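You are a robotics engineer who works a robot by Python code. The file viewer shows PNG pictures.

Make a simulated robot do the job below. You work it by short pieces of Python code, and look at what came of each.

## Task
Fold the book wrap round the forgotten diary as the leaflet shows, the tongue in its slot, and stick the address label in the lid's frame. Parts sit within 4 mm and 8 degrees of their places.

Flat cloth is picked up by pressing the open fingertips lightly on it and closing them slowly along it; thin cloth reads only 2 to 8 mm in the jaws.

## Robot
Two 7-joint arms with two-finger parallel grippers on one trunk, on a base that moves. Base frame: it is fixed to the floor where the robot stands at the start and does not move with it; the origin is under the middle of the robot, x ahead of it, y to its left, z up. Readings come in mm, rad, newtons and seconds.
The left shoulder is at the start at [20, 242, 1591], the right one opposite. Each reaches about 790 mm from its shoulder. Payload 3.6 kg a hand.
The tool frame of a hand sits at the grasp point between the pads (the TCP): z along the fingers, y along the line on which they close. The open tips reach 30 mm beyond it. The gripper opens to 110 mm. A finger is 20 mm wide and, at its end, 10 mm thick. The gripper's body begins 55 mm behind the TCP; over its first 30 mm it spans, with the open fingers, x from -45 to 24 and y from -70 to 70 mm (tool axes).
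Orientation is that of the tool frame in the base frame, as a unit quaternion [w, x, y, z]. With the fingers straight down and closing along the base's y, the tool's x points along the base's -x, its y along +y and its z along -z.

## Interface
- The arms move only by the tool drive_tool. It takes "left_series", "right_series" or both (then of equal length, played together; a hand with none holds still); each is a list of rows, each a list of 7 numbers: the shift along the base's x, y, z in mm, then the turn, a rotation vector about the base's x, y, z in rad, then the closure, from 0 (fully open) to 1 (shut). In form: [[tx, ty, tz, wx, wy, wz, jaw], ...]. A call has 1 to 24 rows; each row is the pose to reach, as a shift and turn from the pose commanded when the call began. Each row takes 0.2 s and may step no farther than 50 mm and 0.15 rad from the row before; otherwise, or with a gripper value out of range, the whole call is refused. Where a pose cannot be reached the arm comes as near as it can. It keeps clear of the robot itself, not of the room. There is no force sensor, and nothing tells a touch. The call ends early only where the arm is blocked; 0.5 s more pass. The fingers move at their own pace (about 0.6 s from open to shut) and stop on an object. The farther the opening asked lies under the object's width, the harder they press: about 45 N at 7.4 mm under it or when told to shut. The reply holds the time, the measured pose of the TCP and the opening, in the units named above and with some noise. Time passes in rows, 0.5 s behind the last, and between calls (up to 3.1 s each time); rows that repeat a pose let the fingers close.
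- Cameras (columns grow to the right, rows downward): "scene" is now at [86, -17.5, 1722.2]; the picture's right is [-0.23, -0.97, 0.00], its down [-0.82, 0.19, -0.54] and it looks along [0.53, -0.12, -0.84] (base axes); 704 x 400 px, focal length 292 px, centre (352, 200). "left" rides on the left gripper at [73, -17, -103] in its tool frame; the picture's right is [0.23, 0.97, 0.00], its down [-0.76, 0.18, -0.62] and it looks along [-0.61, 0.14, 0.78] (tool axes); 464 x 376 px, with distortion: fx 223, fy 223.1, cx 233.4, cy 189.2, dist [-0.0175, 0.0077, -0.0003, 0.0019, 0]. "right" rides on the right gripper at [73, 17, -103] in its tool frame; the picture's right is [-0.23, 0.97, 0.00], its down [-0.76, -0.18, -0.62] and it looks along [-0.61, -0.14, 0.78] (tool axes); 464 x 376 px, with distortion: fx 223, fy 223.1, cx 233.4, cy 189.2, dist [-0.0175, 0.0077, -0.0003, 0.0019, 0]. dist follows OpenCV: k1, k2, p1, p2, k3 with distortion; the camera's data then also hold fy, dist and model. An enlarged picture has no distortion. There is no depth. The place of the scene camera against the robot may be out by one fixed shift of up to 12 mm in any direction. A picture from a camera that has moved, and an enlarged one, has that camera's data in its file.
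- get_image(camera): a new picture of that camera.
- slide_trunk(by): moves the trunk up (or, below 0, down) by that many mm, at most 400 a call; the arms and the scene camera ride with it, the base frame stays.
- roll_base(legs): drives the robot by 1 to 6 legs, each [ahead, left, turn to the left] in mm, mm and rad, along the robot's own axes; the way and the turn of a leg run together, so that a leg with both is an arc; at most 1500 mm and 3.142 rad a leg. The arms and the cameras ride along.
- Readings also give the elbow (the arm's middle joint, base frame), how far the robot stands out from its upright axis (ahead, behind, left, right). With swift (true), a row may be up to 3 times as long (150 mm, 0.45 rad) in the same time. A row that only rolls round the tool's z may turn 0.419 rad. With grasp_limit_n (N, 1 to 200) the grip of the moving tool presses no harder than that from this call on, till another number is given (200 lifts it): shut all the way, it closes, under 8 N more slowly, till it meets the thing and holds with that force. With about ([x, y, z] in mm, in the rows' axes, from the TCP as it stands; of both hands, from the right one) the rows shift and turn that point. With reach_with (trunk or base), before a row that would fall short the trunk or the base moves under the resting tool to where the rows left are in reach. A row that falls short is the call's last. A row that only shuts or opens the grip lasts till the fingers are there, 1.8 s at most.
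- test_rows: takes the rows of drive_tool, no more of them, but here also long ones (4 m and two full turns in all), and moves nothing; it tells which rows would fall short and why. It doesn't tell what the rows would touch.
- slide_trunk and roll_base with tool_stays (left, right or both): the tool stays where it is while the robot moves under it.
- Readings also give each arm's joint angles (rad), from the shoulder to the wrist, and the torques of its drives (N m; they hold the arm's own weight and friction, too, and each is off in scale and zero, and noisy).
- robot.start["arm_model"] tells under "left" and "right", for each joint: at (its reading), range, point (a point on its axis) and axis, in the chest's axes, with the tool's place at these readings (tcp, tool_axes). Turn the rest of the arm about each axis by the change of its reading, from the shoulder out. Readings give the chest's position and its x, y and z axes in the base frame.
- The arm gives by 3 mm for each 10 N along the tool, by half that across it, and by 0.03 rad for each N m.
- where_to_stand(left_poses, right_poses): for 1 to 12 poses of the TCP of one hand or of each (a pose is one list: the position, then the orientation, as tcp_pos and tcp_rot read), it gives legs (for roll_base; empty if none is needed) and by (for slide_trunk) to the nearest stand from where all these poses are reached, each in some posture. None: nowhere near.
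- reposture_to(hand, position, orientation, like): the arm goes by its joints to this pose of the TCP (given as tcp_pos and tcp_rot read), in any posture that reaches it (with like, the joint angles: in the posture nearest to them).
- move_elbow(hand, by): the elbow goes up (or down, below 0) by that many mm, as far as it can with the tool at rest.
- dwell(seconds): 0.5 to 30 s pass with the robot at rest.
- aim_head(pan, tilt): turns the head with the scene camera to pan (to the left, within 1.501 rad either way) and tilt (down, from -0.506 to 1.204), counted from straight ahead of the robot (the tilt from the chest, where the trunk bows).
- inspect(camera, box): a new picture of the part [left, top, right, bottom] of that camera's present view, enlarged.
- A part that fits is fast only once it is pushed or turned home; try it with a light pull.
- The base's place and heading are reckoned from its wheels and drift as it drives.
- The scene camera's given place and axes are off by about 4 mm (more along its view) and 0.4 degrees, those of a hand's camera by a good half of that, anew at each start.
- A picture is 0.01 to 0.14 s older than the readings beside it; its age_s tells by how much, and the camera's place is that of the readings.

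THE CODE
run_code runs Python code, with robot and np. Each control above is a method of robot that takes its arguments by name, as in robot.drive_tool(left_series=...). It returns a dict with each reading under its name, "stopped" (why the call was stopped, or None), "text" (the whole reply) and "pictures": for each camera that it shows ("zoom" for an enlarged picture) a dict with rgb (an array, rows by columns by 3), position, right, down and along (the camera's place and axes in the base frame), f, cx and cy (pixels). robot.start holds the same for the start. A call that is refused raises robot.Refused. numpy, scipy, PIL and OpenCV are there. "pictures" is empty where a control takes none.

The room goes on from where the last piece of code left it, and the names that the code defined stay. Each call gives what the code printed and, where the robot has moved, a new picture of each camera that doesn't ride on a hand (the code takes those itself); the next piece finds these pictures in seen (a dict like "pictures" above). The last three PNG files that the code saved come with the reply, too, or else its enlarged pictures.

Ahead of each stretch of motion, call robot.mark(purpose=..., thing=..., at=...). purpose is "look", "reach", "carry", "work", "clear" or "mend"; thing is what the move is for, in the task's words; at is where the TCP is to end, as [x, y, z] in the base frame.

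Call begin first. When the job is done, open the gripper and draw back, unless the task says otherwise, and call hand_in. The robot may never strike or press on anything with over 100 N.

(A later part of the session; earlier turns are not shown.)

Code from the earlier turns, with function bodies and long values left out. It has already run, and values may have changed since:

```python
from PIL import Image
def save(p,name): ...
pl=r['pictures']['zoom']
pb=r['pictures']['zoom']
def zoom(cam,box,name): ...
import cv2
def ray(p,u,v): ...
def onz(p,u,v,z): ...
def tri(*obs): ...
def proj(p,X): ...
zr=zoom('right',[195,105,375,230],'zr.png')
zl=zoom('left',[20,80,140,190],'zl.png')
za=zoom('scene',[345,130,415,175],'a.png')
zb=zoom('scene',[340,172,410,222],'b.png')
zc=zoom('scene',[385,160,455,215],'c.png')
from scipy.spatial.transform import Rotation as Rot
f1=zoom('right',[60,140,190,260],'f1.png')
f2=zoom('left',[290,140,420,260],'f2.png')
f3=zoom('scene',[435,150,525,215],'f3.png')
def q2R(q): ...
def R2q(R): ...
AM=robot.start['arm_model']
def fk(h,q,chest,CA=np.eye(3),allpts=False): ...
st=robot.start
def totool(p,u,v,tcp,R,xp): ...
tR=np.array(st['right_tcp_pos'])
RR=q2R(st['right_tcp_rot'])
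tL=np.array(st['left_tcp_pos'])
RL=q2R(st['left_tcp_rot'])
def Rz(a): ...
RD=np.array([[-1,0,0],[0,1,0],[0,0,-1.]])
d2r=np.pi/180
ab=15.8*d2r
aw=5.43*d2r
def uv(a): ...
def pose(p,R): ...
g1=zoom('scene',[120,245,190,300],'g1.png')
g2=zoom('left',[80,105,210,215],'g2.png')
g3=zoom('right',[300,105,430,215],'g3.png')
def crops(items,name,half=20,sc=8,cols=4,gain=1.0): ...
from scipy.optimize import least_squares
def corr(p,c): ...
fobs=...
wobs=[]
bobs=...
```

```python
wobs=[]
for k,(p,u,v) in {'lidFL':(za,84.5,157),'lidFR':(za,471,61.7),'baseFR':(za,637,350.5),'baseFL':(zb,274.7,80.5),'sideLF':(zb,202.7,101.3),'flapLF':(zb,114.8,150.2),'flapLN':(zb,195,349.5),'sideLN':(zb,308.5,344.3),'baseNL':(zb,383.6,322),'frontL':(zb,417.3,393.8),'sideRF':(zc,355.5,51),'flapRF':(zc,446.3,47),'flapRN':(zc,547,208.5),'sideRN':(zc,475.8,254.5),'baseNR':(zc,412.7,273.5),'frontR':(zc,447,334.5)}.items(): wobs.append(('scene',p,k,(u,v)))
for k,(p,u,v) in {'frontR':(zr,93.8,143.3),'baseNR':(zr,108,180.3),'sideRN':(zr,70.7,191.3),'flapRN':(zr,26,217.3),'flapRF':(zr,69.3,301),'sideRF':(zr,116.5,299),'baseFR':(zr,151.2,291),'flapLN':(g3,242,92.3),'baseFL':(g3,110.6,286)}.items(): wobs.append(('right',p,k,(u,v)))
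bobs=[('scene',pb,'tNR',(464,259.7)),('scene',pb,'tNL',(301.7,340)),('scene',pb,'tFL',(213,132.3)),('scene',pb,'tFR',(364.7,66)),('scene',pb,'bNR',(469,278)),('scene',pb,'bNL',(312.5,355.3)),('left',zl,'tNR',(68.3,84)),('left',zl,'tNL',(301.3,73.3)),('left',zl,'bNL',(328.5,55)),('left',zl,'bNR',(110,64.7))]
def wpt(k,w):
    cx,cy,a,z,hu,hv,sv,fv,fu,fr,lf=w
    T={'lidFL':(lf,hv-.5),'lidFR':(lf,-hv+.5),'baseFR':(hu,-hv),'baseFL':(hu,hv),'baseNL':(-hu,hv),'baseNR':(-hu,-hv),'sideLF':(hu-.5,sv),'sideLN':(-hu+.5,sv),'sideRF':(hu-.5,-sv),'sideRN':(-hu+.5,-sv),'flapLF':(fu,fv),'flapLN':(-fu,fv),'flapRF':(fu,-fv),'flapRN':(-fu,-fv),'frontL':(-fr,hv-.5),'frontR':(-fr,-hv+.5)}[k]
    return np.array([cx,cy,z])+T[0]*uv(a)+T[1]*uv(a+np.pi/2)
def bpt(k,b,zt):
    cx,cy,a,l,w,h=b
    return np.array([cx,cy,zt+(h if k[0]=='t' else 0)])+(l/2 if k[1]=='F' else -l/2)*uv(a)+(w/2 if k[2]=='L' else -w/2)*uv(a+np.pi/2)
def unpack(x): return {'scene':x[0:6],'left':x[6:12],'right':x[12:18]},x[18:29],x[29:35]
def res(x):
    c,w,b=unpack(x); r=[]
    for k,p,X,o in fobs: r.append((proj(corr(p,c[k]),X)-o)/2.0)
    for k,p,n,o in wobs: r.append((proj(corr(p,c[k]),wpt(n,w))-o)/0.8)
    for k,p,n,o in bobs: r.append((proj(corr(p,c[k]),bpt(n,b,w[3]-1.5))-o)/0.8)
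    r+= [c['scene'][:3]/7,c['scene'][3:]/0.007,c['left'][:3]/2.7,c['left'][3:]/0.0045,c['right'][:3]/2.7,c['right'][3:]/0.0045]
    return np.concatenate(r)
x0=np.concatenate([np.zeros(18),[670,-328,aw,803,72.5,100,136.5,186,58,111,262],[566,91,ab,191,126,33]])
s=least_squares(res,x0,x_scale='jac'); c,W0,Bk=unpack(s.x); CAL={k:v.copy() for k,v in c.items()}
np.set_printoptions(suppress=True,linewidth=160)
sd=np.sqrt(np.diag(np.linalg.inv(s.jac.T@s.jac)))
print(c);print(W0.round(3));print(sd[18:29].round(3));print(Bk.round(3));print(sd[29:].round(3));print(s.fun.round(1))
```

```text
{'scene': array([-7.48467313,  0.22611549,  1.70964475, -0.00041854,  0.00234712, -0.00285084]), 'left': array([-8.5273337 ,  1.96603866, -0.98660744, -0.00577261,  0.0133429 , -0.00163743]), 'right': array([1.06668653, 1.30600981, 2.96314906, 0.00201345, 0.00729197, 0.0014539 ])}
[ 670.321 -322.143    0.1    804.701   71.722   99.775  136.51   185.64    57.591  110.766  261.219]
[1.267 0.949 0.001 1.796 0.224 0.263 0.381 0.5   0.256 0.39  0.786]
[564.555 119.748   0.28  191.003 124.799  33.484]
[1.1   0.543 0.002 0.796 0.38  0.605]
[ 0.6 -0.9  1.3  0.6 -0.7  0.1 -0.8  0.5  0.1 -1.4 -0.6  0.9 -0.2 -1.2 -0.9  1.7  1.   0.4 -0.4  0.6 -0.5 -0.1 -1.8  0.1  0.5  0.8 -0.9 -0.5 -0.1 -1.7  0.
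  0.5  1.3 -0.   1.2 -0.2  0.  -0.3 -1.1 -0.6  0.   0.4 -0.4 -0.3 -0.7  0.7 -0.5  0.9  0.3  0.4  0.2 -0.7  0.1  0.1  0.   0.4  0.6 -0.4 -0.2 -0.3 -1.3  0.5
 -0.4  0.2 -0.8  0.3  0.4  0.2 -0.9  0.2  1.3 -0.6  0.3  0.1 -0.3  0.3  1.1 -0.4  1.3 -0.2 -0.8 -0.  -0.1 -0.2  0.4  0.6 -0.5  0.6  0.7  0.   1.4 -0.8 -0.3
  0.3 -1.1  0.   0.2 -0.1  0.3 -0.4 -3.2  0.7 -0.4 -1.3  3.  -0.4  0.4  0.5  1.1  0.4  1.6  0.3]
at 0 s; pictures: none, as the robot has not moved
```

```python
B0=np.array([564.6,119.7,839]); ab=0.28
C0=np.array([670.3,-322.1,840]); aw=0.1
for fl in (0,np.pi):
  for fl2 in (0,np.pi):
    Lp=[pose(B0-105*uv(ab),Rz(ab+fl2)@RD)]
    Rp=[pose(B0+105*uv(ab),Rz(ab+fl)@RD)]
    r=robot.where_to_stand(left_poses=Lp,right_poses=Rp); print('pick',fl,fl2,r['text'].replace('\n',' '))
    Lp=[pose(C0+105*uv(aw+np.pi/2),Rz(aw-np.pi/2+fl2)@RD)]
    Rp=[pose(C0-105*uv(aw+np.pi/2),Rz(aw-np.pi/2+fl)@RD)]
    r=robot.where_to_stand(left_poses=Lp,right_poses=Rp); print('place',fl,fl2,r['text'].replace('\n',' '))
```

```text
pick 0 0 legs: [[150.0, 150.0, 0.0]] by: -500.0
place 0 0 legs: [[150.0, -150.0, 0.0]] by: -600.0
pick 0 3.141592653589793 legs: [[150.0, 150.0, 0.0]] by: -500.0
place 0 3.141592653589793 legs: [[150.0, -150.0, 0.0]] by: -600.0
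pick 3.141592653589793 0 legs: [[150.0, 150.0, 0.0]] by: -500.0
place 3.141592653589793 0 legs: [[150.0, -150.0, 0.0]] by: -600.0
pick 3.141592653589793 3.141592653589793 legs: [[150.0, 150.0, 0.0]] by: -500.0
place 3.141592653589793 3.141592653589793 legs: [[150.0, -150.0, 0.0]] by: -600.0
at 0 s; pictures: scene
```

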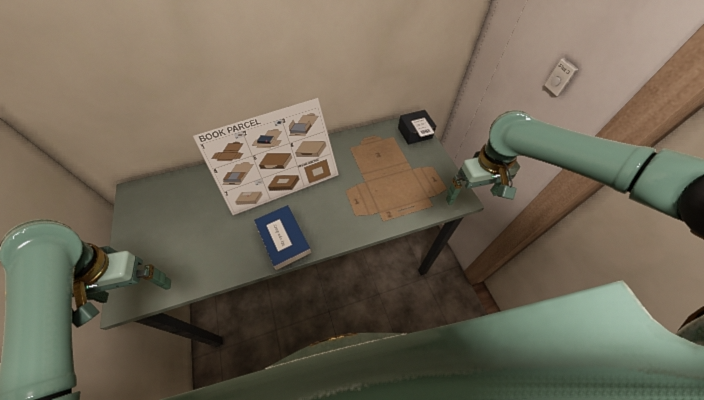

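```python
def ik(h,X,T,chest,CA,q0,wq=0.0,qref=None,iters=200):
    q=np.array(q0,float); rg=np.array(AM[h]['range'])
    for it in range(iters):
        x,t,pts,axs=fk(h,q,chest,CA,True)
        e=np.concatenate([(X-x)/200,Rot.from_matrix(T@t.T).as_rotvec()])
        J=np.vstack([np.cross(axs,x-pts).T/200,axs.T])
        Jp=J.T@np.linalg.inv(J@J.T+1e-4*np.eye(6))
        dq=Jp@e
        if qref is not None: dq+=wq*(np.eye(7)-np.linalg.pinv(J)@J)@(np.array(qref)-q)
        n=np.abs(dq).max()
        if n>0.2: dq*=0.2/n
        q=np.clip(q+dq,rg[:,0]+0.02,rg[:,1]-0.02)
        if n<1e-4: break
    x,t,pts,axs=fk(h,q,chest,CA,True)
    return q,np.linalg.norm(X-x)+200*np.linalg.norm(Rot.from_matrix(T@t.T).as_rotvec()),pts
def stand(x,y,a,z): return np.array([x,y,z],float),Rz(a).T
q0={h:np.array(st[h+'_joint angles']) for h in ('left','right')}
def show(S,poses):
    ch,CA=stand(*S); print('stand',S)
    for h,X,T in poses:
        q,e,pts=ik(h,X,T,ch,CA,q0[h],0.1,q0[h]); print('  ',h,q.round(2),'err',round(e,1),'elb',pts[3].round(),'reach',round(np.linalg.norm(pts[5]-pts[1])))
pick=[('left',B0-105*uv(ab),Rz(ab)@RD),('right',B0+105*uv(ab),Rz(ab)@RD)]
place=[('left',C0+105*uv(aw+np.pi/2),Rz(aw-np.pi/2)@RD),('right',C0-105*uv(aw+np.pi/2),Rz(aw-np.pi/2)@RD)]
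for S in [(180,150,0,1250),(180,150,0.1,1250),(200,100,0.2,1250),(200,200,0.1,1250),(200,150,0.1,1200)]: show(S,pick)
for S in [(250,-200,0,1250),(280,-200,0,1250),(280,-200,-0.1,1250),(280,-250,0.1,1250)]: show(S,place)
```

```text
stand (180, 150, 0, 1250)
   left [ 0.   -0.38 -0.6   1.62  0.51 -2.36  1.7 ] err 39.7 elb [225. 260. 967.] reach 457
   right [ 0.99 -0.04 -1.25  0.87  1.44 -1.72  1.11] err 0.0 elb [ 464.  -51. 1087.] reach 569
stand (180, 150, 0.1, 1250)
   left [ 0.04 -0.38 -0.67  1.54  0.53 -2.34  1.68] err 51.2 elb [222. 264. 968.] reach 471
   right [ 0.96  0.12 -1.25  1.05  1.48 -1.75  1.23] err 0.0 elb [ 485.  -72. 1079.] reach 548
stand (200, 100, 0.2, 1250)
   left [-0.07 -0.38 -0.66  1.68  0.51 -2.38  1.54] err 22.5 elb [201. 212. 966.] reach 444
   right [ 0.94  0.15 -1.27  1.15  1.48 -1.78  1.41] err 0.0 elb [ 524. -100. 1073.] reach 536
stand (200, 200, 0.1, 1250)
   left [ 0.05 -0.38 -0.78  1.43  0.52 -2.3   1.8 ] err 90.0 elb [244. 312. 970.] reach 491
   right [ 0.92  0.31 -1.26  1.31  1.51 -1.79  1.3 ] err 0.0 elb [ 497.  -83. 1071.] reach 512
stand (200, 150, 0.1, 1200)
   left [-0.07 -0.38 -0.68  1.73  0.57 -2.62  1.77] err 109.7 elb [212. 260. 917.] reach 434
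   right [ 1.03  0.21 -1.3   1.3   1.64 -1.89  1.44] err 0.0 elb [ 517.  -99. 1048.] reach 513
stand (250, -200, 0, 1250)
   left [ 0.5  -0.2  -0.65  1.27  0.96 -2.24  0.02] err 0.0 elb [436. -38. 997.] reach 518
   right [ 0.82  0.67 -1.18  1.57  1.54 -1.75  2.82] err 0.0 elb [ 467. -615. 1080.] reach 467
stand (280, -200, 0, 1250)
   left [ 0.42 -0.18 -0.68  1.41  0.99 -2.33  0.11] err 0.0 elb [443. -32. 982.] reach 496
   right [ 0.77  0.73 -1.18  1.7   1.52 -1.76  2.89] err 0.0 elb [ 481. -630. 1078.] reach 441
stand (280, -200, -0.1, 1250)
   left [ 0.37 -0.11 -0.62  1.51  1.04 -2.39  0.19] err 0.0 elb [451. -26. 971.] reach 477
   right [ 0.82  0.6  -1.21  1.59  1.53 -1.79  2.83] err 0.0 elb [ 466. -616. 1072.] reach 462
stand (280, -250, 0.1, 1250)
   left [ 0.42 -0.14 -0.68  1.44  1.03 -2.34  0.02] err 0.0 elb [425. -55. 979.] reach 490
   right [ 0.72  0.74 -1.16  1.78  1.5  -1.79  2.98] err 17.0 elb [ 515. -660. 1071.] reach 424
at 0 s; pictures: none, as the robot has not moved
```

```python
def ik_elb(h,X,T,chest,CA,q0,sw,iters=80):
    # sw: swivel angle, 0 = elbow straight down, + = elbow outward
    q=np.array(q0,float); sg=1 if h=='left' else -1
    Wc=X-190*T[:,2]
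    for it in range(iters):
        x,t,pts,axs=fk(h,q,chest,CA,True)
        S=pts[1]; n=(Wc-S)/np.linalg.norm(Wc-S); a=np.array([0,0,-1.]); a=a-n*(a@n); a/=np.linalg.norm(a); b=np.cross(n,a)*sg
        want=a*np.cos(sw)+b*np.sin(sw); nn=np.cross(n,want)
        e=np.concatenate([(X-x)/200,Rot.from_matrix(T@t.T).as_rotvec(),[-(pts[3]-S)@nn/200]])
        Je=np.cross(axs,pts[3]-pts); Je[3:]=0
        J=np.vstack([np.cross(axs,x-pts).T/200,axs.T,(Je@nn)[None]/200])
        dq=J.T@np.linalg.solve(J@J.T+1e-5*np.eye(7),e); m=np.abs(dq).max()
        if m>0.25: dq*=0.25/m
        q=q+dq
        if m<1e-4: break
    x,t,pts,axs=fk(h,q,chest,CA,True)
    q=(q+np.pi)%(2*np.pi)-np.pi
    rg=np.array(AM[h]['range']); mar=np.minimum(q-rg[:,0],rg[:,1]-q)
    return q,np.linalg.norm(X-x)+200*np.linalg.norm(Rot.from_matrix(T@t.T).as_rotvec()),pts,mar
def scan(S,poses,sws=(20,40,60,80,100)):
    ch,CA=stand(*S); print('stand',S)
    for h,X,T in poses:
        for sw in sws:
            q,e,pts,mar=ik_elb(h,X,T,ch,CA,q0['right'],sw*d2r)
            print('  ',h,sw,q.round(2),'err',round(e,1),'elb',pts[3].round(),'mar',mar.min().round(2),mar.argmin()+1,'reach',round(np.linalg.norm(pts[5]-pts[1])))
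scan((170,120,0.1,1250),pick)
scan((200,60,0.2,1250),pick)
scan((270,-210,0.0,1250),place)
```

```text
stand (170, 120, 0.1, 1250)
   left 20 [ 0.4  -0.08 -1.04  1.6   1.21 -2.38  2.18] err 0.0 elb [304. 326. 972.] mar 0.32 2 reach 460
   left 40 [ 0.62  0.01 -1.28  1.6   1.37 -2.18  2.29] err 0.0 elb [ 356.  358. 1002.] mar 0.42 2 reach 460
   left 60 [ 0.86  0.05 -1.55  1.6   1.48 -1.92  2.34] err 0.0 elb [ 403.  373. 1047.] mar 0.45 2 reach 460
   left 80 [ 1.1   0.03 -1.81  1.6   1.57 -1.63  2.35] err 0.0 elb [ 441.  370. 1103.] mar 0.43 2 reach 460
   left 100 [ 1.33 -0.06 -2.06  1.6   1.65 -1.32  2.34] err 0.0 elb [ 465.  348. 1162.] mar 0.34 2 reach 460
   right 20 [ 0.78 -0.17 -0.63  0.86  0.95 -1.95  1.04] err 0.0 elb [ 436.  -26. 1050.] mar 0.23 2 reach 570
   right 40 [ 0.88 -0.07 -0.94  0.86  1.22 -1.85  1.12] err 0.0 elb [ 457.  -48. 1065.] mar 0.33 2 reach 570
   right 60 [ 1.   -0.01 -1.25  0.86  1.46 -1.7   1.16] err 0.0 elb [ 476.  -62. 1089.] mar 0.39 2 reach 570
   right 80 [ 1.14  0.02 -1.57  0.86  1.69 -1.53  1.16] err 0.0 elb [ 493.  -66. 1119.] mar 0.42 2 reach 570
   right 100 [ 1.27 -0.01 -1.89  0.86  1.92 -1.34  1.12] err 0.0 elb [ 505.  -59. 1150.] mar 0.39 2 reach 570
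stand (200, 60, 0.2, 1250)
   left 20 [ 0.33  0.03 -1.04  1.78  1.27 -2.46  2.16] err 0.0 elb [286. 308. 959.] mar 0.4 6 reach 423
   left 40 [ 0.57  0.13 -1.29  1.78  1.4  -2.24  2.26] err 0.0 elb [340. 349. 991.] mar 0.54 2 reach 423
   left 60 [ 0.83  0.17 -1.56  1.78  1.47 -1.96  2.31] err 0.0 elb [ 392.  371. 1039.] mar 0.57 2 reach 423
   left 80 [ 1.09  0.14 -1.84  1.78  1.52 -1.65  2.34] err 0.0 elb [ 437.  370. 1099.] mar 0.54 2 reach 423
   left 100 [ 1.33  0.04 -2.09  1.78  1.57 -1.33  2.35] err 0.0 elb [ 468.  347. 1162.] mar 0.44 2 reach 423
   right 20 [ 0.72 -0.17 -0.67  0.97  0.99 -2.01  1.24] err 0.0 elb [ 467.  -62. 1036.] mar 0.24 2 reach 558
   right 40 [ 0.83 -0.06 -0.97  0.97  1.24 -1.9   1.33] err 0.0 elb [ 495.  -84. 1054.] mar 0.34 2 reach 558
   right 60 [ 0.97  0.01 -1.28  0.97  1.46 -1.74  1.37] err 0.0 elb [ 520.  -96. 1082.] mar 0.41 2 reach 558
   right 80 [ 1.13  0.03 -1.6   0.97  1.67 -1.55  1.37] err 0.0 elb [ 540.  -97. 1116.] mar 0.43 2 reach 558
   right 100 [ 1.28  0.   -1.91  0.97  1.89 -1.34  1.33] err 0.0 elb [ 552.  -87. 1153.] mar 0.4 2 reach 558
stand (270, -210, 0.0, 1250)
   left 20 [ 0.51 -0.08 -0.8   1.39  1.14 -2.27  0.18] err 0.0 elb [459. -13. 991.] mar 0.33 2 reach 498
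   left 40 [ 0.69  0.05 -1.07  1.39  1.34 -2.1   0.28] err 0.0 elb [ 499.   22. 1017.] mar 0.45 2 reach 498
   left 60 [ 0.89  0.13 -1.37  1.39  1.48 -1.87  0.33] err 0.0 elb [ 536.   43. 1058.] mar 0.53 2 reach 498
   left 80 [ 1.11  0.14 -1.67  1.39  1.61 -1.6   0.34] err 0.0 elb [ 568.   46. 1107.] mar 0.54 2 reach 498
   left 100 [ 1.32  0.08 -1.97  1.39  1.74 -1.32  0.31] err 0.0 elb [ 590.   31. 1160.] mar 0.49 2 reach 498
   right 20 [ 0.32  0.23 -0.31  1.65  1.23 -2.41  2.73] err 0.0 elb [ 411. -513.  968.] mar 0.27 7 reach 450
   right 40 [ 0.43  0.45 -0.6   1.65  1.38 -2.2   2.83] err 0.0 elb [ 432. -572.  998.] mar 0.17 7 reach 450
   right 60 [ 0.63  0.62 -0.95  1.65  1.48 -1.93  2.88] err 0.0 elb [ 461. -615. 1045.] mar 0.12 7 reach 450
   right 80 [ 0.92  0.72 -1.38  1.65  1.56 -1.64  2.9 ] err 0.0 elb [ 495. -636. 1102.] mar 0.1 7 reach 450
   right 100 [ 1.25  0.71 -1.84  1.65  1.63 -1.33  2.89] err 0.0 elb [ 529. -634. 1163.] mar 0.11 7 reach 450
at 0 s; pictures: none, as the robot has not moved
```

```python
plc=corr(pl,CAL['scene'])
BL=onz(plc,253,385,803);BR=onz(plc,578,262,803); e=(BL-BR)/np.linalg.norm(BL-BR); n=np.cross(e,[0,0,1])
def rs(x):
    up=x[0]*n+np.array([0,0,x[1]])
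    return np.concatenate([proj(plc,BL+up)-(131,141),proj(plc,BR+up)-(515,25)])
s=least_squares(rs,[100,250]); print(BL.round(),BR.round(),n.round(2),s.x.round(),s.fun.round(1))
CMD={}; LAST={}
def upd(r,reset=False):
    global LAST
    LAST=r
    for h in ('left','right'):
        if reset or h not in CMD:
            CMD[h]=[np.array(r[h+'_tcp_pos'],float),q2R(r[h+'_tcp_rot']),CMD[h][2] if h in CMD else 0.0]
def rep(r,hs=('left','right')):
    print('t',r['time'],'stopped',r['stopped'],'base',r['robot x, y, heading'],'chest',r['chest position'],'out',r['stands out'])
    for h in hs:
        p=np.array(r[h+'_tcp_pos']); R=q2R(r[h+'_tcp_rot'])
        print(' ',h,p,'dev',(p-CMD[h][0]).round(1),'rot dev',Rot.from_matrix(R@CMD[h][1].T).as_rotvec().round(3),'w',r[h+'_grip_width'],'elb',r[h+'_elbow'],'\n      q',r[h+'_joint angles'],'tq',r[h+'_joint torques'])
upd(robot.start,True)
def jw(w): return float(np.clip(1-w/110,0,1))
def torows(h,path):
    p0,R0,_=CMD[h]; rows=[]; prev=np.zeros(3)
    for p,R,j in path:
        w=Rot.from_matrix(R@R0.T).as_rotvec(); a=np.linalg.norm(w)
        if a>1e-6:
            w2=w*(1-2*np.pi/a)
            if np.linalg.norm(w2-prev)<np.linalg.norm(w-prev): w=w2
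        prev=w; rows.append([float(v) for v in (*(np.array(p)-p0),*w,j)])
    return rows
def ease(n):
    t=np.arange(1,n+1)/n
    if n<4: return t
    k=np.minimum(np.minimum(np.arange(1,n+1),np.arange(n,0,-1))/2.0,1.0)
    return np.cumsum(k)/k.sum()
def seg(a,b,n,w=None,es=True):
    p0,R0,j0=a; p1,R1,j1=b
    if w is None: w=Rot.from_matrix(R1@R0.T).as_rotvec()
    return [(np.array(p0)+(np.array(p1)-np.array(p0))*t,Rot.from_rotvec(np.array(w)*t).as_matrix()@R0,j0+(j1-j0)*t) for t in (ease(n) if es else np.arange(1,n+1)/n)]
def test(L=None,R=None):
    kw={}
    if L: kw['left_series']=torows('left',L)
    if R: kw['right_series']=torows('right',R)
    r=robot.test_rows(**kw); print(r['text']); return r
def go(L=None,R=None,quiet=False,**kw):
    n=max(len(L or []),len(R or []))
    if L: L=list(L)+[L[-1]]*(n-len(L))
    if R: R=list(R)+[R[-1]]*(n-len(R))
    k=int(np.ceil(n/24)); b=np.linspace(0,n,k+1).round().astype(int)
    for i,j in zip(b[:-1],b[1:]):
        a=dict(kw)
        if L: a['left_series']=torows('left',L[i:j])
        if R: a['right_series']=torows('right',R[i:j])
        r=robot.drive_tool(**a)
        if L: CMD['left']=[np.array(L[j-1][0],float),L[j-1][1],L[j-1][2]]
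        if R: CMD['right']=[np.array(R[j-1][0],float),R[j-1][1],R[j-1][2]]
        upd(r)
        if r['stopped']: print('STOPPED',r['text']); break
    if not quiet: rep(r,[h for h,x in (('left',L),('right',R)) if x])
    return r
```

```text
[696. 288. 803.] [ 790. -121.  803.] [ 0.97  0.22 -0.  ] [150. 260.] [-0.4  0.4 -0.4 -0.1]
at 0 s; pictures: none, as the robot has not moved
```

```python
robot.mark(purpose='reach',thing='diary',at=[565,120,840])
r=robot.roll_base(legs=[[175,100,0.1]]); upd(r,True); rep(r)
hz=839+60+310
Lg=(np.array([*(B0-125*uv(ab))[:2],hz]),Rz(ab)@RD,jw(80))
Rg=(np.array([*(B0+122*uv(ab))[:2],hz]),Rz(ab+np.pi)@RD,jw(80))
Lpath=seg(CMD['left'],Lg,24)
wR=Rot.from_matrix(Rg[1]@CMD['right'][1].T).as_rotvec(); wR=wR*(1-2*np.pi/np.linalg.norm(wR)) if wR[2]<0 else wR
print(wR)
Rpath=seg(CMD['right'],Rg,24,w=wR,es=False)
test(Lpath,Rpath)
```

```text
t 2.9 stopped None base [178.3, 115.2, 0.114] chest [174.3, 113.6, 1590.4] out [471.0, 327.0, 450.0, 551.0]
  left [ 477.2  528.5 1145. ] dev [0. 0. 0.] rot dev [0. 0. 0.] w 110.0 elb [194.0, 463.6, 1295.1] 
      q [0.049, 0.326, 0.138, 1.71, 1.134, -2.253, 0.723] tq [7.99, 5.7, 2.24, 5.05, 0.06, -0.05, -0.05]
  right [ 626.5 -233.7 1141.4] dev [0. 0. 0.] rot dev [0. 0. 0.] w 110.0 elb [383.0, -347.8, 1438.9] 
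      q [0.667, 0.949, -1.073, 1.428, 1.538, -1.464, 0.846] tq [11.02, 7.64, 6.02, 1.8, -0.05, -0.08, 0.03]
[0.00282435 0.00375095 3.30748466]
every row is in reach
at 3 s; pictures: scene
```

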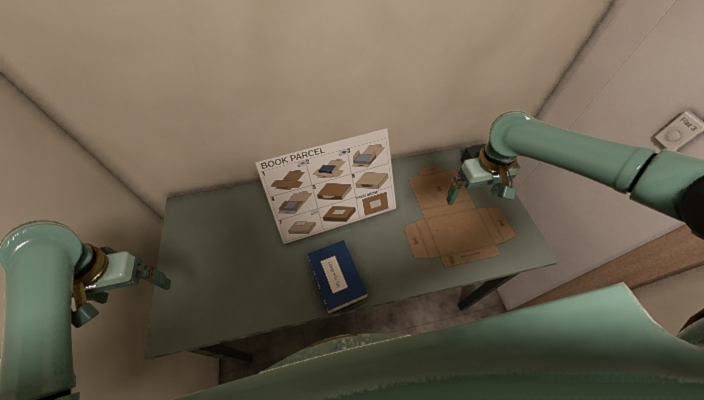

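```python
S1=r
k1=zoom('scene',[290,232,385,322],'k1.png')
k2=zoom('scene',[395,160,525,275],'k2.png')
k3=robot.get_image(camera='right')['pictures']['right']; save(k3,'k3.png')
k1c=corr(k1,CAL['scene'])
for n_ in ('tNR','tNL','tFL','tFR','bNR','bNL'): print(n_,proj(k1c,bpt(n_,Bk,803.2)).round(1))
k2c=corr(k2,CAL['scene'])
for n_ in ('frontL','frontR','flapLN','flapLF','flapRN','lidFL'): print(n_,proj(k2c,wpt(n_,W0)).round(1))
```

```text
tNR [488.2 276.3]
tNL [313.6 351.2]
tFL [222.3  96.4]
tFR [382.3  35.8]
bNR [485.8 289.3]
bNL [316.7 362.2]
frontL [305.4 377.7]
frontR [500.1 334.9]
flapLN [198.7 343.5]
flapLF [161.1 237.7]
flapRN [553.5 268.1]
lidFL [178.2  65.4]
at 3 s; pictures: k1.png, k2.png, k3.png
```

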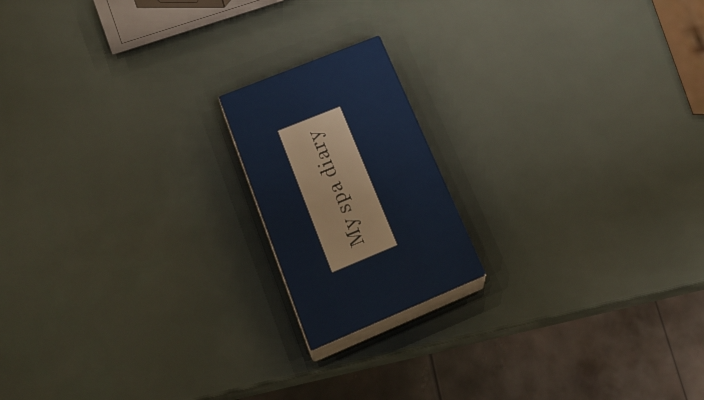

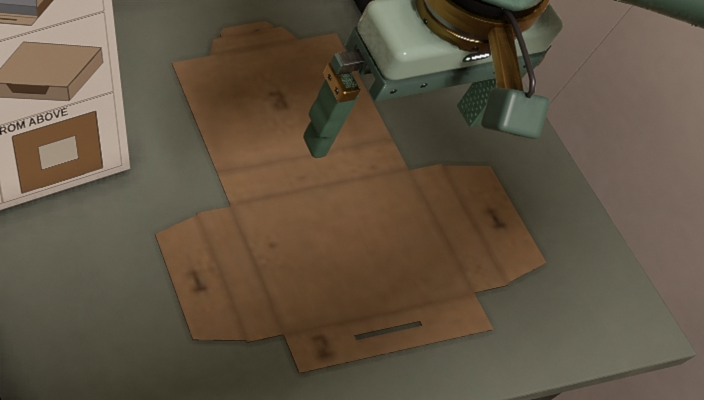

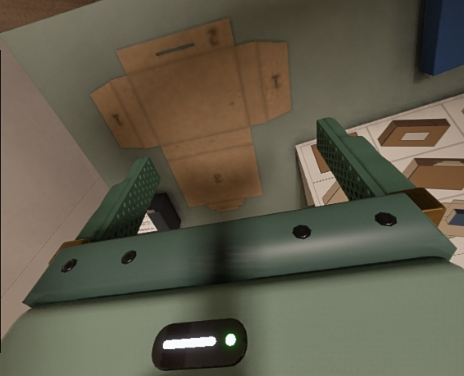

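```python
k4=zoom('right',[80,10,300,220],'k4.png')
k5=zoom('right',[384,0,464,90],'k5.png')
r=go(Lpath,Rpath)
```

```text
t 9.2 stopped None base [178.1, 115.0, 0.114] chest [173.7, 111.1, 1591.5] out [612.0, 327.0, 302.0, 301.0]
  left [ 444.    83.  1209.7] dev [-0.5 -2.2  0.7] rot dev [-0.003 -0.005  0.003] w 80.0 elb [323.8, 337.0, 1321.8] 
      q [0.485, -0.03, -1.157, 1.742, 1.449, -2.51, 2.45] tq [8.4, -5.72, 2.99, 4.57, 0.1, 0.03, -0.11]
  right [ 681.4  152.9 1211.1] dev [-0.4 -0.5  2.1] rot dev [-0.003  0.004  0.001] w 80.2 elb [492.1, -59.9, 1446.8] 
      q [1.065, -0.031, -1.246, 0.833, 1.524, -1.765, -1.953] tq [15.8, -2.23, 4.59, 3.46, -0.15, 0.03, 0.09]
at 9 s; pictures: scene, k4.png, k5.png
```

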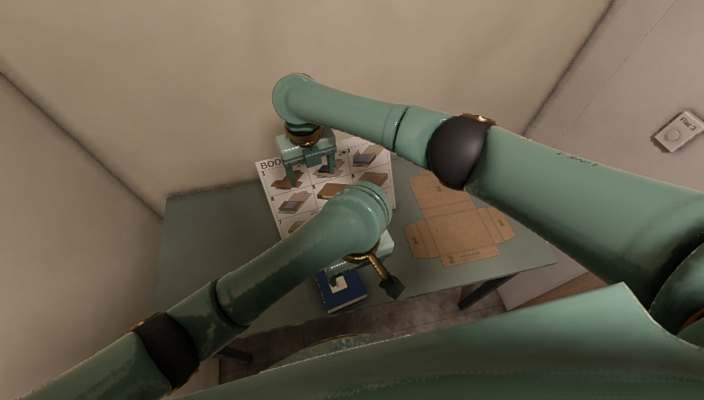

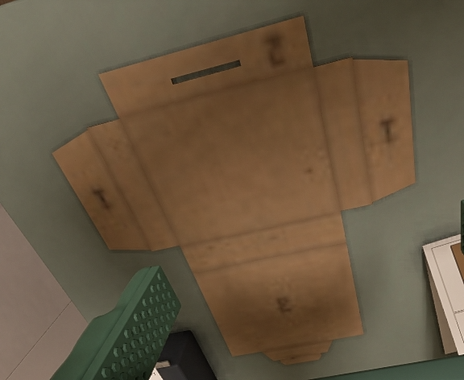

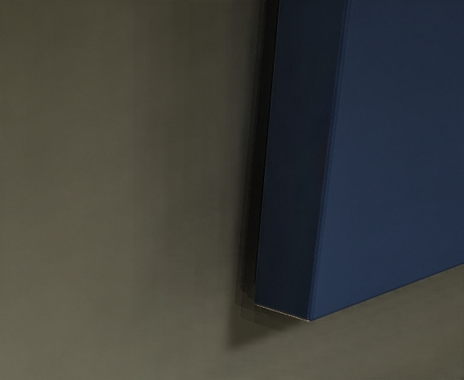

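```python
S2=r
m1=robot.get_image(camera='right')['pictures']['right']; save(m1,'m1.png')
m2=robot.get_image(camera='left')['pictures']['left']; save(m2,'m2.png')
print(r['chest axes'])
```

```text
[[0.9938, 0.1114, -0.0015], [-0.1114, 0.9938, 0.0001], [0.0015, 0.0001, 1.0]]
at 9 s; pictures: m1.png, m2.png
```

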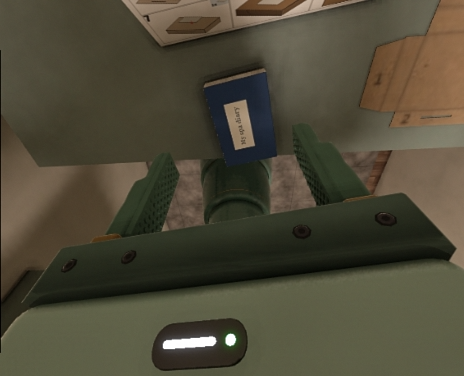

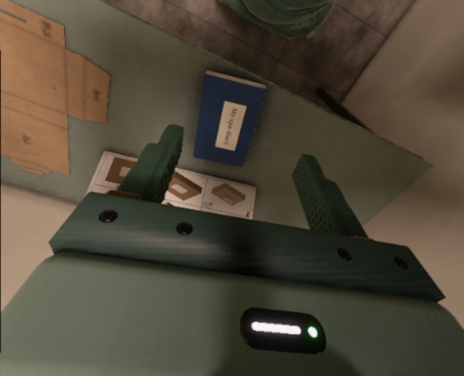

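```python
m3=zoom('right',[175,55,305,175],'m3.png')
m4=zoom('left',[170,60,290,175],'m4.png')
m5=zoom('right',[180,140,300,240],'m5.png')
m6=zoom('right',[350,0,464,135],'m6.png')
m7=zoom('left',[0,0,140,185],'m7.png')
for h,p in (('right',m3),('left',m4)):
    pc=corr(p,CAL[h]); print(h,[(n_,proj(pc,bpt(n_,Bk,803.2)).round(1)) for n_ in ('tNR','tNL','tFL','tFR')])
save(m3['rgb'] is not None and m3,'m3.png');save(m4,'m4.png');save(m5,'m5.png')
```

```text
right [('tNR', array([345.2, 311.6])), ('tNL', array([187.5, 343.8])), ('tFL', array([112.2,  90.2])), ('tFR', array([310.5,  39.2]))]
left [('tNR', array([138.3,  33.9])), ('tNL', array([341.3,  87.7])), ('tFL', array([262.3, 345.4])), ('tFR', array([ 99.9, 312.2]))]
at 9 s; pictures: m3.png, m4.png, m5.png
```

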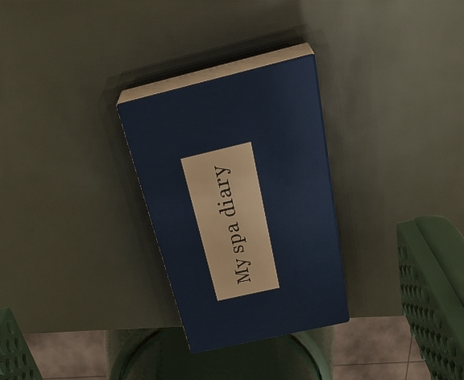

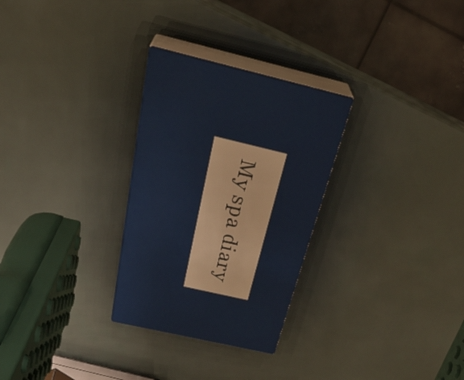

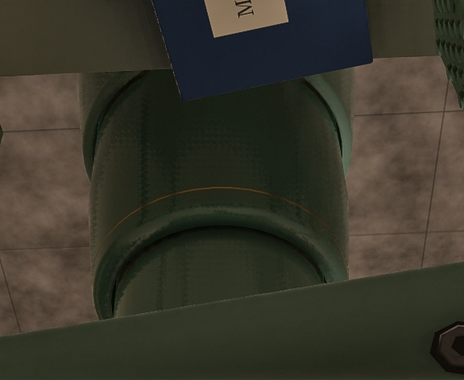

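```python
from scipy.ndimage import map_coordinates, gaussian_filter
def chan(p,kind):
    im=p['rgb'].astype(float); R,G,B=im[...,0],im[...,1],im[...,2]
    if kind=='card': c=R-G
    elif kind=='blue': c=B-R
    elif kind=='lum': c=(R+G+B)/3
    elif kind=='red': c=R
    return gaussian_filter(c,0.7)
def edge_pts(c,a,b,sign=0,rng=5,m=0.12,n=20):
    a=np.array(a,float);b=np.array(b,float); d=(b-a)/np.linalg.norm(b-a); nr=np.array([d[1],-d[0]]); out=[]
    s=np.arange(-rng,rng+0.01,0.25)
    for t in np.linspace(m,1-m,n):
        x=a+(b-a)*t; pr=0
        for o in (-1,0,1): pr=pr+map_coordinates(c,[x[1]+o*d[1]+s*nr[1],x[0]+o*d[0]+s*nr[0]],order=1,mode='nearest')
        g=np.gradient(pr); g=np.abs(g) if sign==0 else g*sign
        i=g.argmax(); lo,hi=max(0,i-5),min(len(s),i+6); w=np.clip(g[lo:hi]-0.4*g[i],0,None)
        if w.sum()>0: out.append(x+nr*(w@s[lo:hi])/w.sum())
    return np.array(out)
def fitline(P):
    k=np.ones(len(P),bool)
    for _ in range(4):
        m=P[k].mean(0); d=np.linalg.svd(P[k]-m)[2][0]; e=(P-m)@[d[1],-d[0]]; k=np.abs(e)<=max(0.3,2.5*np.median(np.abs(e)))
    return m,d
def inter(l1,l2):
    t=np.linalg.solve(np.array([l1[1],-l2[1]]).T,l2[0]-l1[0]); return l1[0]+t[0]*l1[1]
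def refpoly(p,pts,kind,closed=True,rng=4):
    c=chan(p,kind); n=len(pts)
    ls=[fitline(edge_pts(c,pts[i],pts[(i+1)%n],0,rng)) for i in range(n if closed else n-1)]
    if closed: return [inter(ls[i-1],ls[i]) for i in range(n)]
    return [np.array(pts[0],float)]+[inter(ls[i-1],ls[i]) for i in range(1,n-1)]+[np.array(pts[-1],float)]
OB=[]  # (cam, stand idx, pic, name, uv)
def addbook(cam,si,p,top,lab):
    if top: 
        for n_,x in zip(('tNR','tNL','tFL','tFR'),refpoly(p,top,'blue')): OB.append((cam,si,p,n_,x))
    if lab:
        for n_,x in zip(('lNR','lNL','lFL','lFR'),refpoly(p,lab,'red')): OB.append((cam,si,p,n_,x))
addbook('scene',0,pb,[(464,259.7),(301.7,340),(213,132.3),(364.7,66)],[(382,243),(322,271),(270,156),(328,131)])
addbook('scene',1,k1,[(486,274),(311,350),(220,97),(380,36)],[(397,245),(332,272),(278,131),(340,107)])
addbook('right',1,m3,[(349,321),(191,353),(117,105),(315,54)],[(279,288),(218,301),(181,158),(251,142)])
addbook('left',1,m4,[(150,45),(353,98),(274,353),(112,321)],[(214,137),(287,153),(248,299),(184,287)])
for k,p,n_,o in bobs:
    if k=='left' or n_[0]=='b': OB.append((k,0,p,n_,np.array(o)))
OB+=[('left',0,zl,'lNR',np.array([194.5,156.5])),('left',0,zl,'lNL',np.array([277,152.7])),('right',1,k5,'tFR',np.array([310,321.])),('right',1,k5,'bFR',np.array([254.5,304.5]))]
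for k,p,n_,o in wobs: OB.append((k,0,p,n_,np.array(o)))
def addwrap(cam,si,p,names,pts):
    out=refpoly(p,pts,'card',closed=False,rng=3)
    for n_,x in zip(names,out):
        if n_: OB.append((cam,si,p,n_,x))
addwrap('right',1,k4,[None,'flapRF','flapRN',None],[(148,251),(109,249),(52,153),(87,129)])
addwrap('right',1,k4,[None,'baseNR','frontR','frontL','baseNL',None],[(88,127),(119,119),(99,73),(303,16),(314,66),(352,58)])
addwrap('right',1,k4,[None,'flapLN','flapLF',None],[(353,59),(408,60),(415,183),(372,202)])
addwrap('right',1,k4,[None,'baseFL','lidFL',None],[(372,203),(341,210),(362,335),(334,339)])
addwrap('right',1,k4,[None,'baseFR','lidFR',None],[(150,252),(178,245),(232,355),(262,351)])
addwrap('scene',1,k2,[None,'baseNL','frontL','frontR','baseNR',None],[(249,342),(284,335),(300,373),(493,330),(474,292),(508,284)])
addwrap('scene',1,k2,[None,'flapLN','flapLF',None],[(247,340),(194,340),(156,234),(197,215)])
addwrap('scene',1,k2,[None,'flapRN','flapRF',None],[(508,283),(546,264),(491,166),(443,165)])
addwrap('scene',1,k2,[None,'baseFL','lidFL',None],[(198,213),(231,207),(173,63),(210,56)])
crops([(p,*o,n_) for c,si,p,n_,o in OB if si==1],'c1.png',half=10,sc=7,cols=9)
Image.fromarray(np.hstack([m6['rgb'],m7['rgb']])).save('c2.png')
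```

```text
at 9 s; pictures: c1.png, c2.png
```

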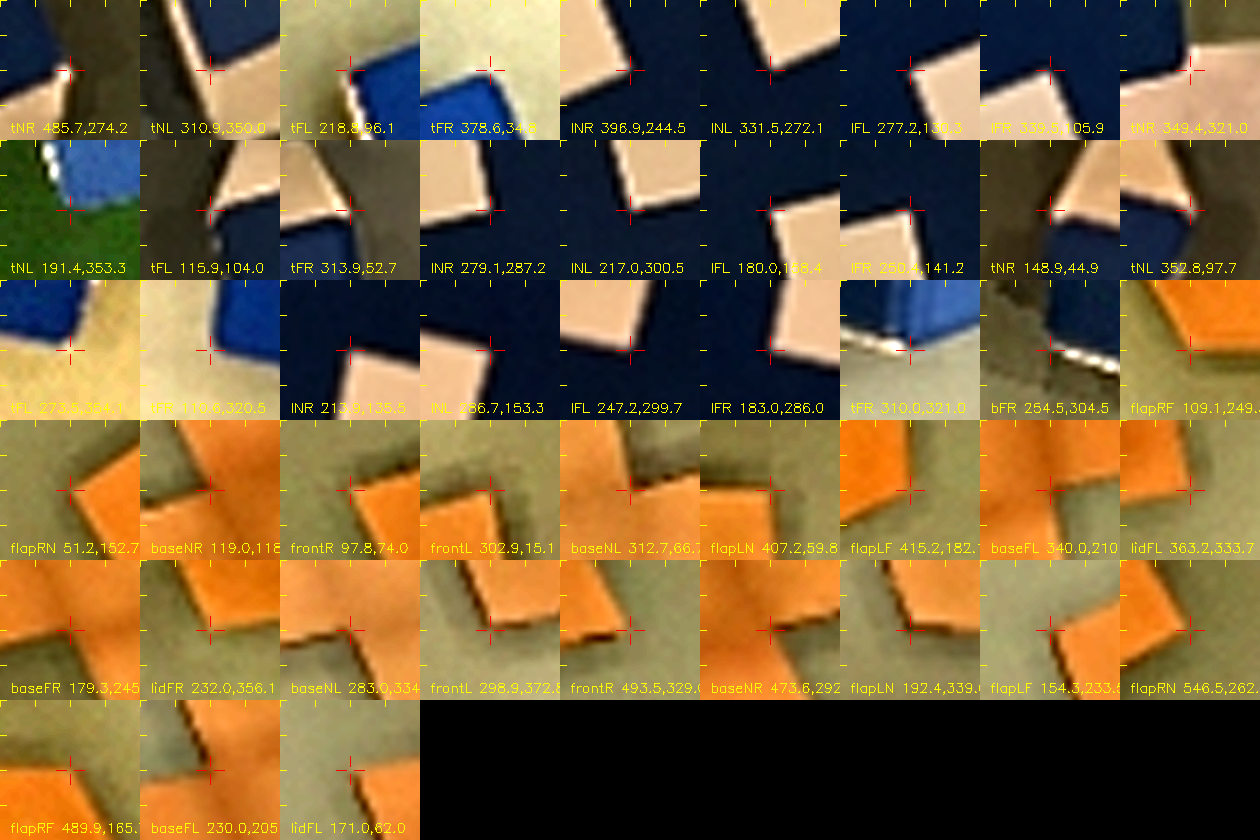

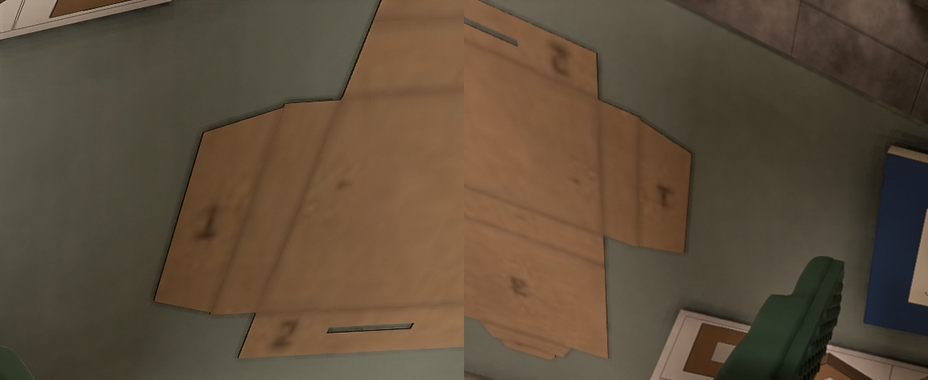

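```python
addwrap('right',1,m6,[None,'flapLF','flapLN',None],[(283,106),(203,132),(154,302),(210,312)])
addwrap('right',1,m6,[None,'baseNL','frontL',None],[(211,313),(254,313),(239,358),(440,349)])
addwrap('right',1,m6,[None,'baseFL',None],[(286,103),(341,99),(380,2)])
addwrap('left',1,m7,[None,'frontL','baseNL',None],[(45,3),(133,52),(135,99),(175,116)])
addwrap('left',1,m7,[None,'flapLN','flapLF',None],[(176,119),(227,153),(221,252),(175,247)])
addwrap('left',1,m7,[None,'baseFL','lidFL',None],[(173,247),(140,236),(143,358),(110,349)])
fo=[(k,p,(tR if (k=='right' or p is f3) else tL),(RR if (k=='right' or p is f3) else RL),X,o) for k,p,X,o in fobs]
fo=[(k,p,t,R,R.T@(X-t),o) for k,p,t,R,X,o in fo]
def bpt2(k,b,zt):
    if k[0]=='l': return bpt('t'+k[1:],[b[0],b[1],b[2],b[6],b[7],b[5]],zt)
    return bpt(k,b[:6],zt)
def drift(X,d,cen): return Rz(d[2])@(X-cen)+cen+np.array([d[0],d[1],0])
def solve(fw=1.0,pri=1.0,verbose=True):
    def unpack(x): return {'scene':x[0:6],'left':x[6:12],'right':x[12:18]},x[18:29],x[29:37],x[37:40],x[40:43]
    def res(x):
        c,w,b,d,f=unpack(x); r=[]
        for k,p,t,R,X,o in fo: r.append(fw*(proj(corr(p,c[k]),t+R@(X+np.array([np.sign(X[0])*f[0],np.sign(X[1])*f[1],f[2]])))-o)/2.0)
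        for k,si,p,n,o in OB:
            X=bpt2(n,b,w[3]-1.5) if (len(n)==3) else wpt(n,w)
            if si==0: X=drift(X,d,np.array([0,0,0.]))
            r.append((proj(corr(p,c[k]),X)-o)/0.8)
        r+= [pri*c['scene'][:3]/7,pri*c['scene'][3:]/0.007,pri*c['left'][:3]/2.7,pri*c['left'][3:]/0.0045,pri*c['right'][:3]/2.7,pri*c['right'][3:]/0.0045,d/[5,5,0.01],f/[.5,.5,1]]
        return np.concatenate(r)
    x0=np.concatenate([np.zeros(18),W0,Bk,[100,48],np.zeros(6)])
    s=least_squares(res,x0,x_scale='jac'); out=unpack(s.x); sd=unpack(np.sqrt(np.diag(np.linalg.inv(s.jac.T@s.jac))))
    for a,b in zip(out,sd):
        if isinstance(a,dict):
            for k in a: print(k,a[k].round(4),b[k].round(4))
        else: print(a.round(3),'\n   +-',b.round(3))
    print('cost',s.cost,len(s.fun)); 
    if verbose:
        print(s.fun[:24].round(1))
        print([(k[0],si,n,tuple(s.fun[24+2*i:26+2*i].round(1))) for i,(k,si,p,n,o) in enumerate(OB) if np.abs(s.fun[24+2*i:26+2*i]).max()>2])
    return out
o1=solve(); o2=solve(0.001,0.2)
```

```text
.0012 0.0006]
left [-6.1385  2.3355 -6.6102 -0.0042 -0.0037 -0.0096] [0.3109 0.6172 0.9158 0.0011 0.0008 0.0009]
right [ 2.2752  0.4744 -3.9767 -0.0041  0.0007  0.0046] [0.3    0.6161 0.8437 0.001  0.0008 0.0008]
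[ 674.861 -316.563    0.105  815.475   71.305   98.984  135.608  184.185   57.45   109.823  259.537] 
   +- [0.259 0.228 0.001 1.089 0.128 0.142 0.221 0.216 0.152 0.223 0.411]
[562.019 123.139   0.291 189.235 123.545  36.609 105.797  46.856] 
   +- [0.174 0.176 0.001 0.277 0.222 0.327 0.283 0.254]
[-5.404 -1.31  -0.009] 
   +- [0.216 0.488 0.001]
[0.04  2.609 1.217] 
   +- [0.152 0.213 0.885]
cost 1607.6043881467901 248
[ 1.4  1.3  1.4  0.7 -2.   2.  -1.7 -0.   1.5  0.6  1.5  1.7  0.1 -0.2 -0.2  0.5 -4.4  2.2 -0.8  1.5 -1.   0.9 -2.5  0.8]
[('s', 0, 'tNR', (np.float64(-3.7), np.float64(3.5))), ('s', 0, 'tNL', (np.float64(-5.0), np.float64(4.4))), ('s', 0, 'tFL', (np.float64(-6.7), np.float64(2.3))), ('s', 0, 'tFR', (np.float64(-5.4), np.float64(1.8))), ('s', 0, 'lNR', (np.float64(8.5), np.float64(-3.7))), ('s', 0, 'lNL', (np.float64(8.7), np.float64(-3.6))), ('s', 0, 'lFL', (np.float64(8.2), np.float64(-1.6))), ('s', 0, 'lFR', (np.float64(8.0), np.float64(-1.6))), ('s', 1, 'tNR', (np.float64(-6.1), np.float64(2.4))), ('s', 1, 'tNL', (np.float64(-6.9), np.float64(4.6))), ('s', 1, 'tFL', (np.float64(-9.8), np.float64(2.4))), ('s', 1, 'tFR', (np.float64(-8.6), np.float64(1.0))), ('s', 1, 'lNR', (np.float64(7.1), np.float64(-4.4))), ('s', 1, 'lNL', (np.float64(7.3), np.float64(-3.8))), ('s', 1, 'lFL', (np.float64(5.9), np.float64(-1.6))), ('s', 1, 'lFR', (np.float64(5.7), np.float64(-2.0))), ('r', 1, 'tNR', (np.float64(-6.1), np.float64(-2.2))), ('r', 1, 'tNL', (np.float64(-4.5), np.float64(-0.5))), ('r', 1, 'tFL', (np.float64(-10.0), np.float64(0.9))), ('r', 1, 'tFR', (np.float64(-11.6), np.float64(-2.1))), ('r', 1, 'lNR', (np.float64(7.5), np.float64(-6.1))), ('r', 1, 'lNL', (np.float64(7.4), np.float64(-5.1))), ('r', 1, 'lFL', (np.float64(6.5), np.float64(-3.4))), ('r', 1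, 'lFR', (np.float64(6.7), np.float64(-4.7))), ('l', 1, 'tNR', (np.float64(7.5), np.float64(2.3))), ('l', 1, 'tNL', (np.float64(6.8), np.float64(0.2))), ('l', 1, 'tFL', (np.float64(6.8), np.float64(0.9))), ('l', 1, 'tFR', (np.float64(7.9), np.float64(2.4))), ('l', 1, 'lNR', (np.float64(-9.8), np.float64(-1.6))), ('l', 1, 'lNL', (np.float64(-9.6), np.float64(-2.1))), ('l', 1, 'lFL', (np.float64(-6.7), np.float64(-3.4))), ('l', 1, 'lFR', (np.float64(-6.7), np.float64(-3.0))), ('s', 0, 'bNR', (np.float64(-2.8), np.float64(5.7))), ('s', 0, 'bNL', (np.float64(-3.6), np.float64(7.5))), ('l', 0, 'tNR', (np.float64(5.1), np.float64(0.5))), ('l', 0, 'tNL', (np.float64(2.2), np.float64(-0.1))), ('l', 0, 'bNL', (np.float64(7.8), np.float64(-3.1))), ('l', 0, 'bNR', (np.float64(11.5), np.float64(-1.9))), ('l', 0, 'lNR', (np.float64(-11.6), np.float64(1.6))), ('l', 0, 'lNL', (np.float64(-12.0), np.float64(1.8))), ('r', 1, 'bFR', (np.float64(-6.4), np.float64(-5.5))), ('s', 0, 'lidFR', (np.float64(-0.6), np.float64(2.0))), ('s', 0, 'sideLF', (np.float64(0.9), np.float64(-2.1))), ('s', 0, 'flapLF', (np.float64(0.9), np.float64(-3.4))), ('s', 0, 'flapLN', (np.float64(0.0), np.float64(-2.6))), ('s', 0, 'sideLN', (np.float64(-1.4), np.float64(-2.5))), ('s', 0, 'frontL', (np.float64(-0.1), np.float64(-2.5))), ('s', 0, 'sideRF', (np.float64(0.0), np.float64(2.2))), ('s', 0, 'flapRF', (np.float64(-0.4), np.float64(2.7))), ('s', 0, 'flapRN', (np.float64(1.2), np.float64(2.7))), ('r', 0, 'flapLN', (np.float64(4.1), np.float64(1.3))), ('r', 0, 'baseFL', (np.float64(2.1), np.float64(2.0))), ('r', 1, 'flapLN', (np.float64(2.3), np.float64(-1.9))), ('r', 1, 'flapLF', (np.float64(2.1), np.float64(-0.0))), ('r', 1, 'baseFL', (np.float64(2.1), np.float64(0.3))), ('r', 1, 'flapLF', (np.float64(0.9), np.float64(5.2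))), ('r', 1, 'flapLN', (np.float64(0.7), np.float64(4.8))), ('r', 1, 'baseNL', (np.float64(-0.3), np.float64(4.1))), ('r', 1, 'frontL', (np.float64(0.6), np.float64(3.1))), ('r', 1, 'baseFL', (np.float64(0.1), np.float64(4.3)))]
scene [-1.9275  9.2132  7.2618  0.0083  0.0004 -0.0056] [1.6976 5.1779 7.7586 0.0014 0.0017 0.0011]
left [-13.1434  -9.9039  -8.541   -0.0221   0.0079  -0.0103] [1.4296 5.9959 7.2193 0.0033 0.0024 0.0015]
right [ 4.1339 -8.9133 -1.5247 -0.0183  0.0004  0.0023] [0.8836 5.8065 7.2077 0.0019 0.0017 0.0013]
[ 675.361 -315.664    0.109  811.669   71.231   98.634  135.006  183.433   57.388  109.643  259.573] 
   +- [0.394 0.293 0.002 9.22  0.146 0.169 0.25  0.27  0.161 0.241 0.529]
[561.193 121.599   0.295 189.454 123.073  36.155 106.359  46.806] 
   +- [0.29  0.267 0.002 0.333 0.242 0.335 0.311 0.255]
[-5.923 -0.585 -0.009] 
   +- [0.271 0.582 0.001]
[0. 0. 0.] 
   +- [0.5 0.5 1. ]
cost 1480.0992906368504 248
[-0.  0.  0.  0. -0.  0. -0.  0.  0.  0.  0.  0.  0.  0.  0.  0. -0. -0. -0. -0. -0. -0. -0. -0.]
[('s', 0, 'tNR', (np.float64(-3.8), np.float64(3.4))), ('s', 0, 'tNL', (np.float64(-4.3), np.float64(4.0))), ('s', 0, 'tFL', (np.float64(-5.2), np.float64(1.9))), ('s', 0, 'tFR', (np.float64(-4.8), np.float64(1.7))), ('s', 0, 'lNR', (np.float64(9.0), np.float64(-3.6))), ('s', 0, 'lNL', (np.float64(9.3), np.float64(-3.6))), ('s', 0, 'lFL', (np.float64(8.9), np.float64(-2.2))), ('s', 0, 'lFR', (np.float64(8.6), np.float64(-2.2))), ('s', 1, 'tNR', (np.float64(-6.8), np.float64(3.3))), ('s', 1, 'tNL', (np.float64(-7.4), np.float64(5.2))), ('s', 1, 'tFL', (np.float64(-9.9), np.float64(2.4))), ('s', 1, 'tFR', (np.float64(-9.2), np.float64(1.1))), ('s', 1, 'lNR', (np.float64(6.7), np.float64(-3.4))), ('s', 1, 'lNL', (np.float64(6.8), np.float64(-2.9))), ('s',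 1, 'lFL', (np.float64(5.4), np.float64(-1.7))), ('s', 1, 'lFR', (np.float64(5.1), np.float64(-2.1))), ('r', 1, 'tNR', (np.float64(-6.0), np.float64(-2.4))), ('r', 1, 'tNL', (np.float64(-3.3), np.float64(-0.8))), ('r', 1, 'tFL', (np.float64(-10.2), np.float64(2.3))), ('r', 1, 'tFR', (np.float64(-12.1), np.float64(-1.1))), ('r', 1, 'lNR', (np.float64(8.0), np.float64(-5.6))), ('r', 1, 'lNL', (np.float64(8.0), np.float64(-4.5))), ('r', 1, 'lFL', (np.float64(6.3), np.float64(-2.6))), ('r', 1, 'lFR', (np.float64(6.6), np.float64(-4.0))), ('l', 1, 'tNR', (np.float64(9.7), np.float64(4.3))), ('l', 1, 'tNL', (np.float64(7.3), np.float64(1.7))), ('l', 1, 'tFL', (np.float64(6.2), np.float64(-1.2))), ('l', 1, 'tFR', (np.float64(9.2), np.float64(1.4))), ('l', 1, 'lNR', (np.float64(-8.3), np.float64(-0.8))), ('l', 1, 'lNL', (np.float64(-8.6), np.float64(-1.5))), ('l', 1, 'lFL', (np.float64(-6.4), np.float64(-4.0))), ('l', 1, 'lFR', (np.float64(-5.9), np.float64(-3.2))), ('s', 0, 'bNR', (np.float64(-2.6), np.float64(5.5))), ('s', 0, 'bNL', (np.float64(-2.8), np.float64(6.8))), ('l', 0, 'tNR', (np.float64(3.8), np.float64(1.2))), ('l', 0, 'tNL', (np.float64(3.0), np.float64(0.9))), ('l', 0, 'bNL', (np.float64(7.0), np.float64(-3.5))), ('l', 0, 'bNR', (np.float64(8.5), np.float64(-2.6))), ('l', 0, 'lNR', (np.float64(-11.5), np.float64(1.8))), ('l', 0, 'lNL', (np.float64(-11.0), np.float64(2.0))), ('r', 1, 'bFR', (np.float64(-5.7), np.float64(-4.5))), ('s', 0, 'flapLF', (np.float64(0.7), np.float64(-3.0))), ('s', 0, 'flapLN', (np.float64(-0.8), np.float64(-2.3))), ('s', 0, 'sideLN', (np.float64(-2.2), np.float64(-2.2))), ('s', 0, 'frontL', (np.float64(-1.5), np.float64(-2.2))), ('s', 0, 'flapRF', (np.float64(-0.4), np.float64(2.2))), ('s', 0, 'flapRN', (np.float64(1.1), np.float64(2.5))),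 ('r', 0, 'flapLN', (np.float64(3.5), np.float64(1.5))), ('r', 1, 'baseNR', (np.float64(-2.6), np.float64(1.3))), ('r', 1, 'frontR', (np.float64(-3.1), np.float64(0.9))), ('r', 1, 'lidFR', (np.float64(2.8), np.float64(-0.1))), ('r', 1, 'flapLF', (np.float64(1.9), np.float64(4.9))), ('r', 1, 'flapLN', (np.float64(0.7), np.float64(4.8))), ('r', 1, 'baseNL', (np.float64(-0.2), np.float64(3.8))), ('r', 1, 'frontL', (np.float64(0.4), np.float64(2.5))), ('r', 1, 'baseFL', (np.float64(2.3), np.float64(3.3))), ('l', 1, 'frontL', (np.float64(-2.8), np.float64(-1.7)))]
at 9 s; pictures: none, as the robot has not moved
```

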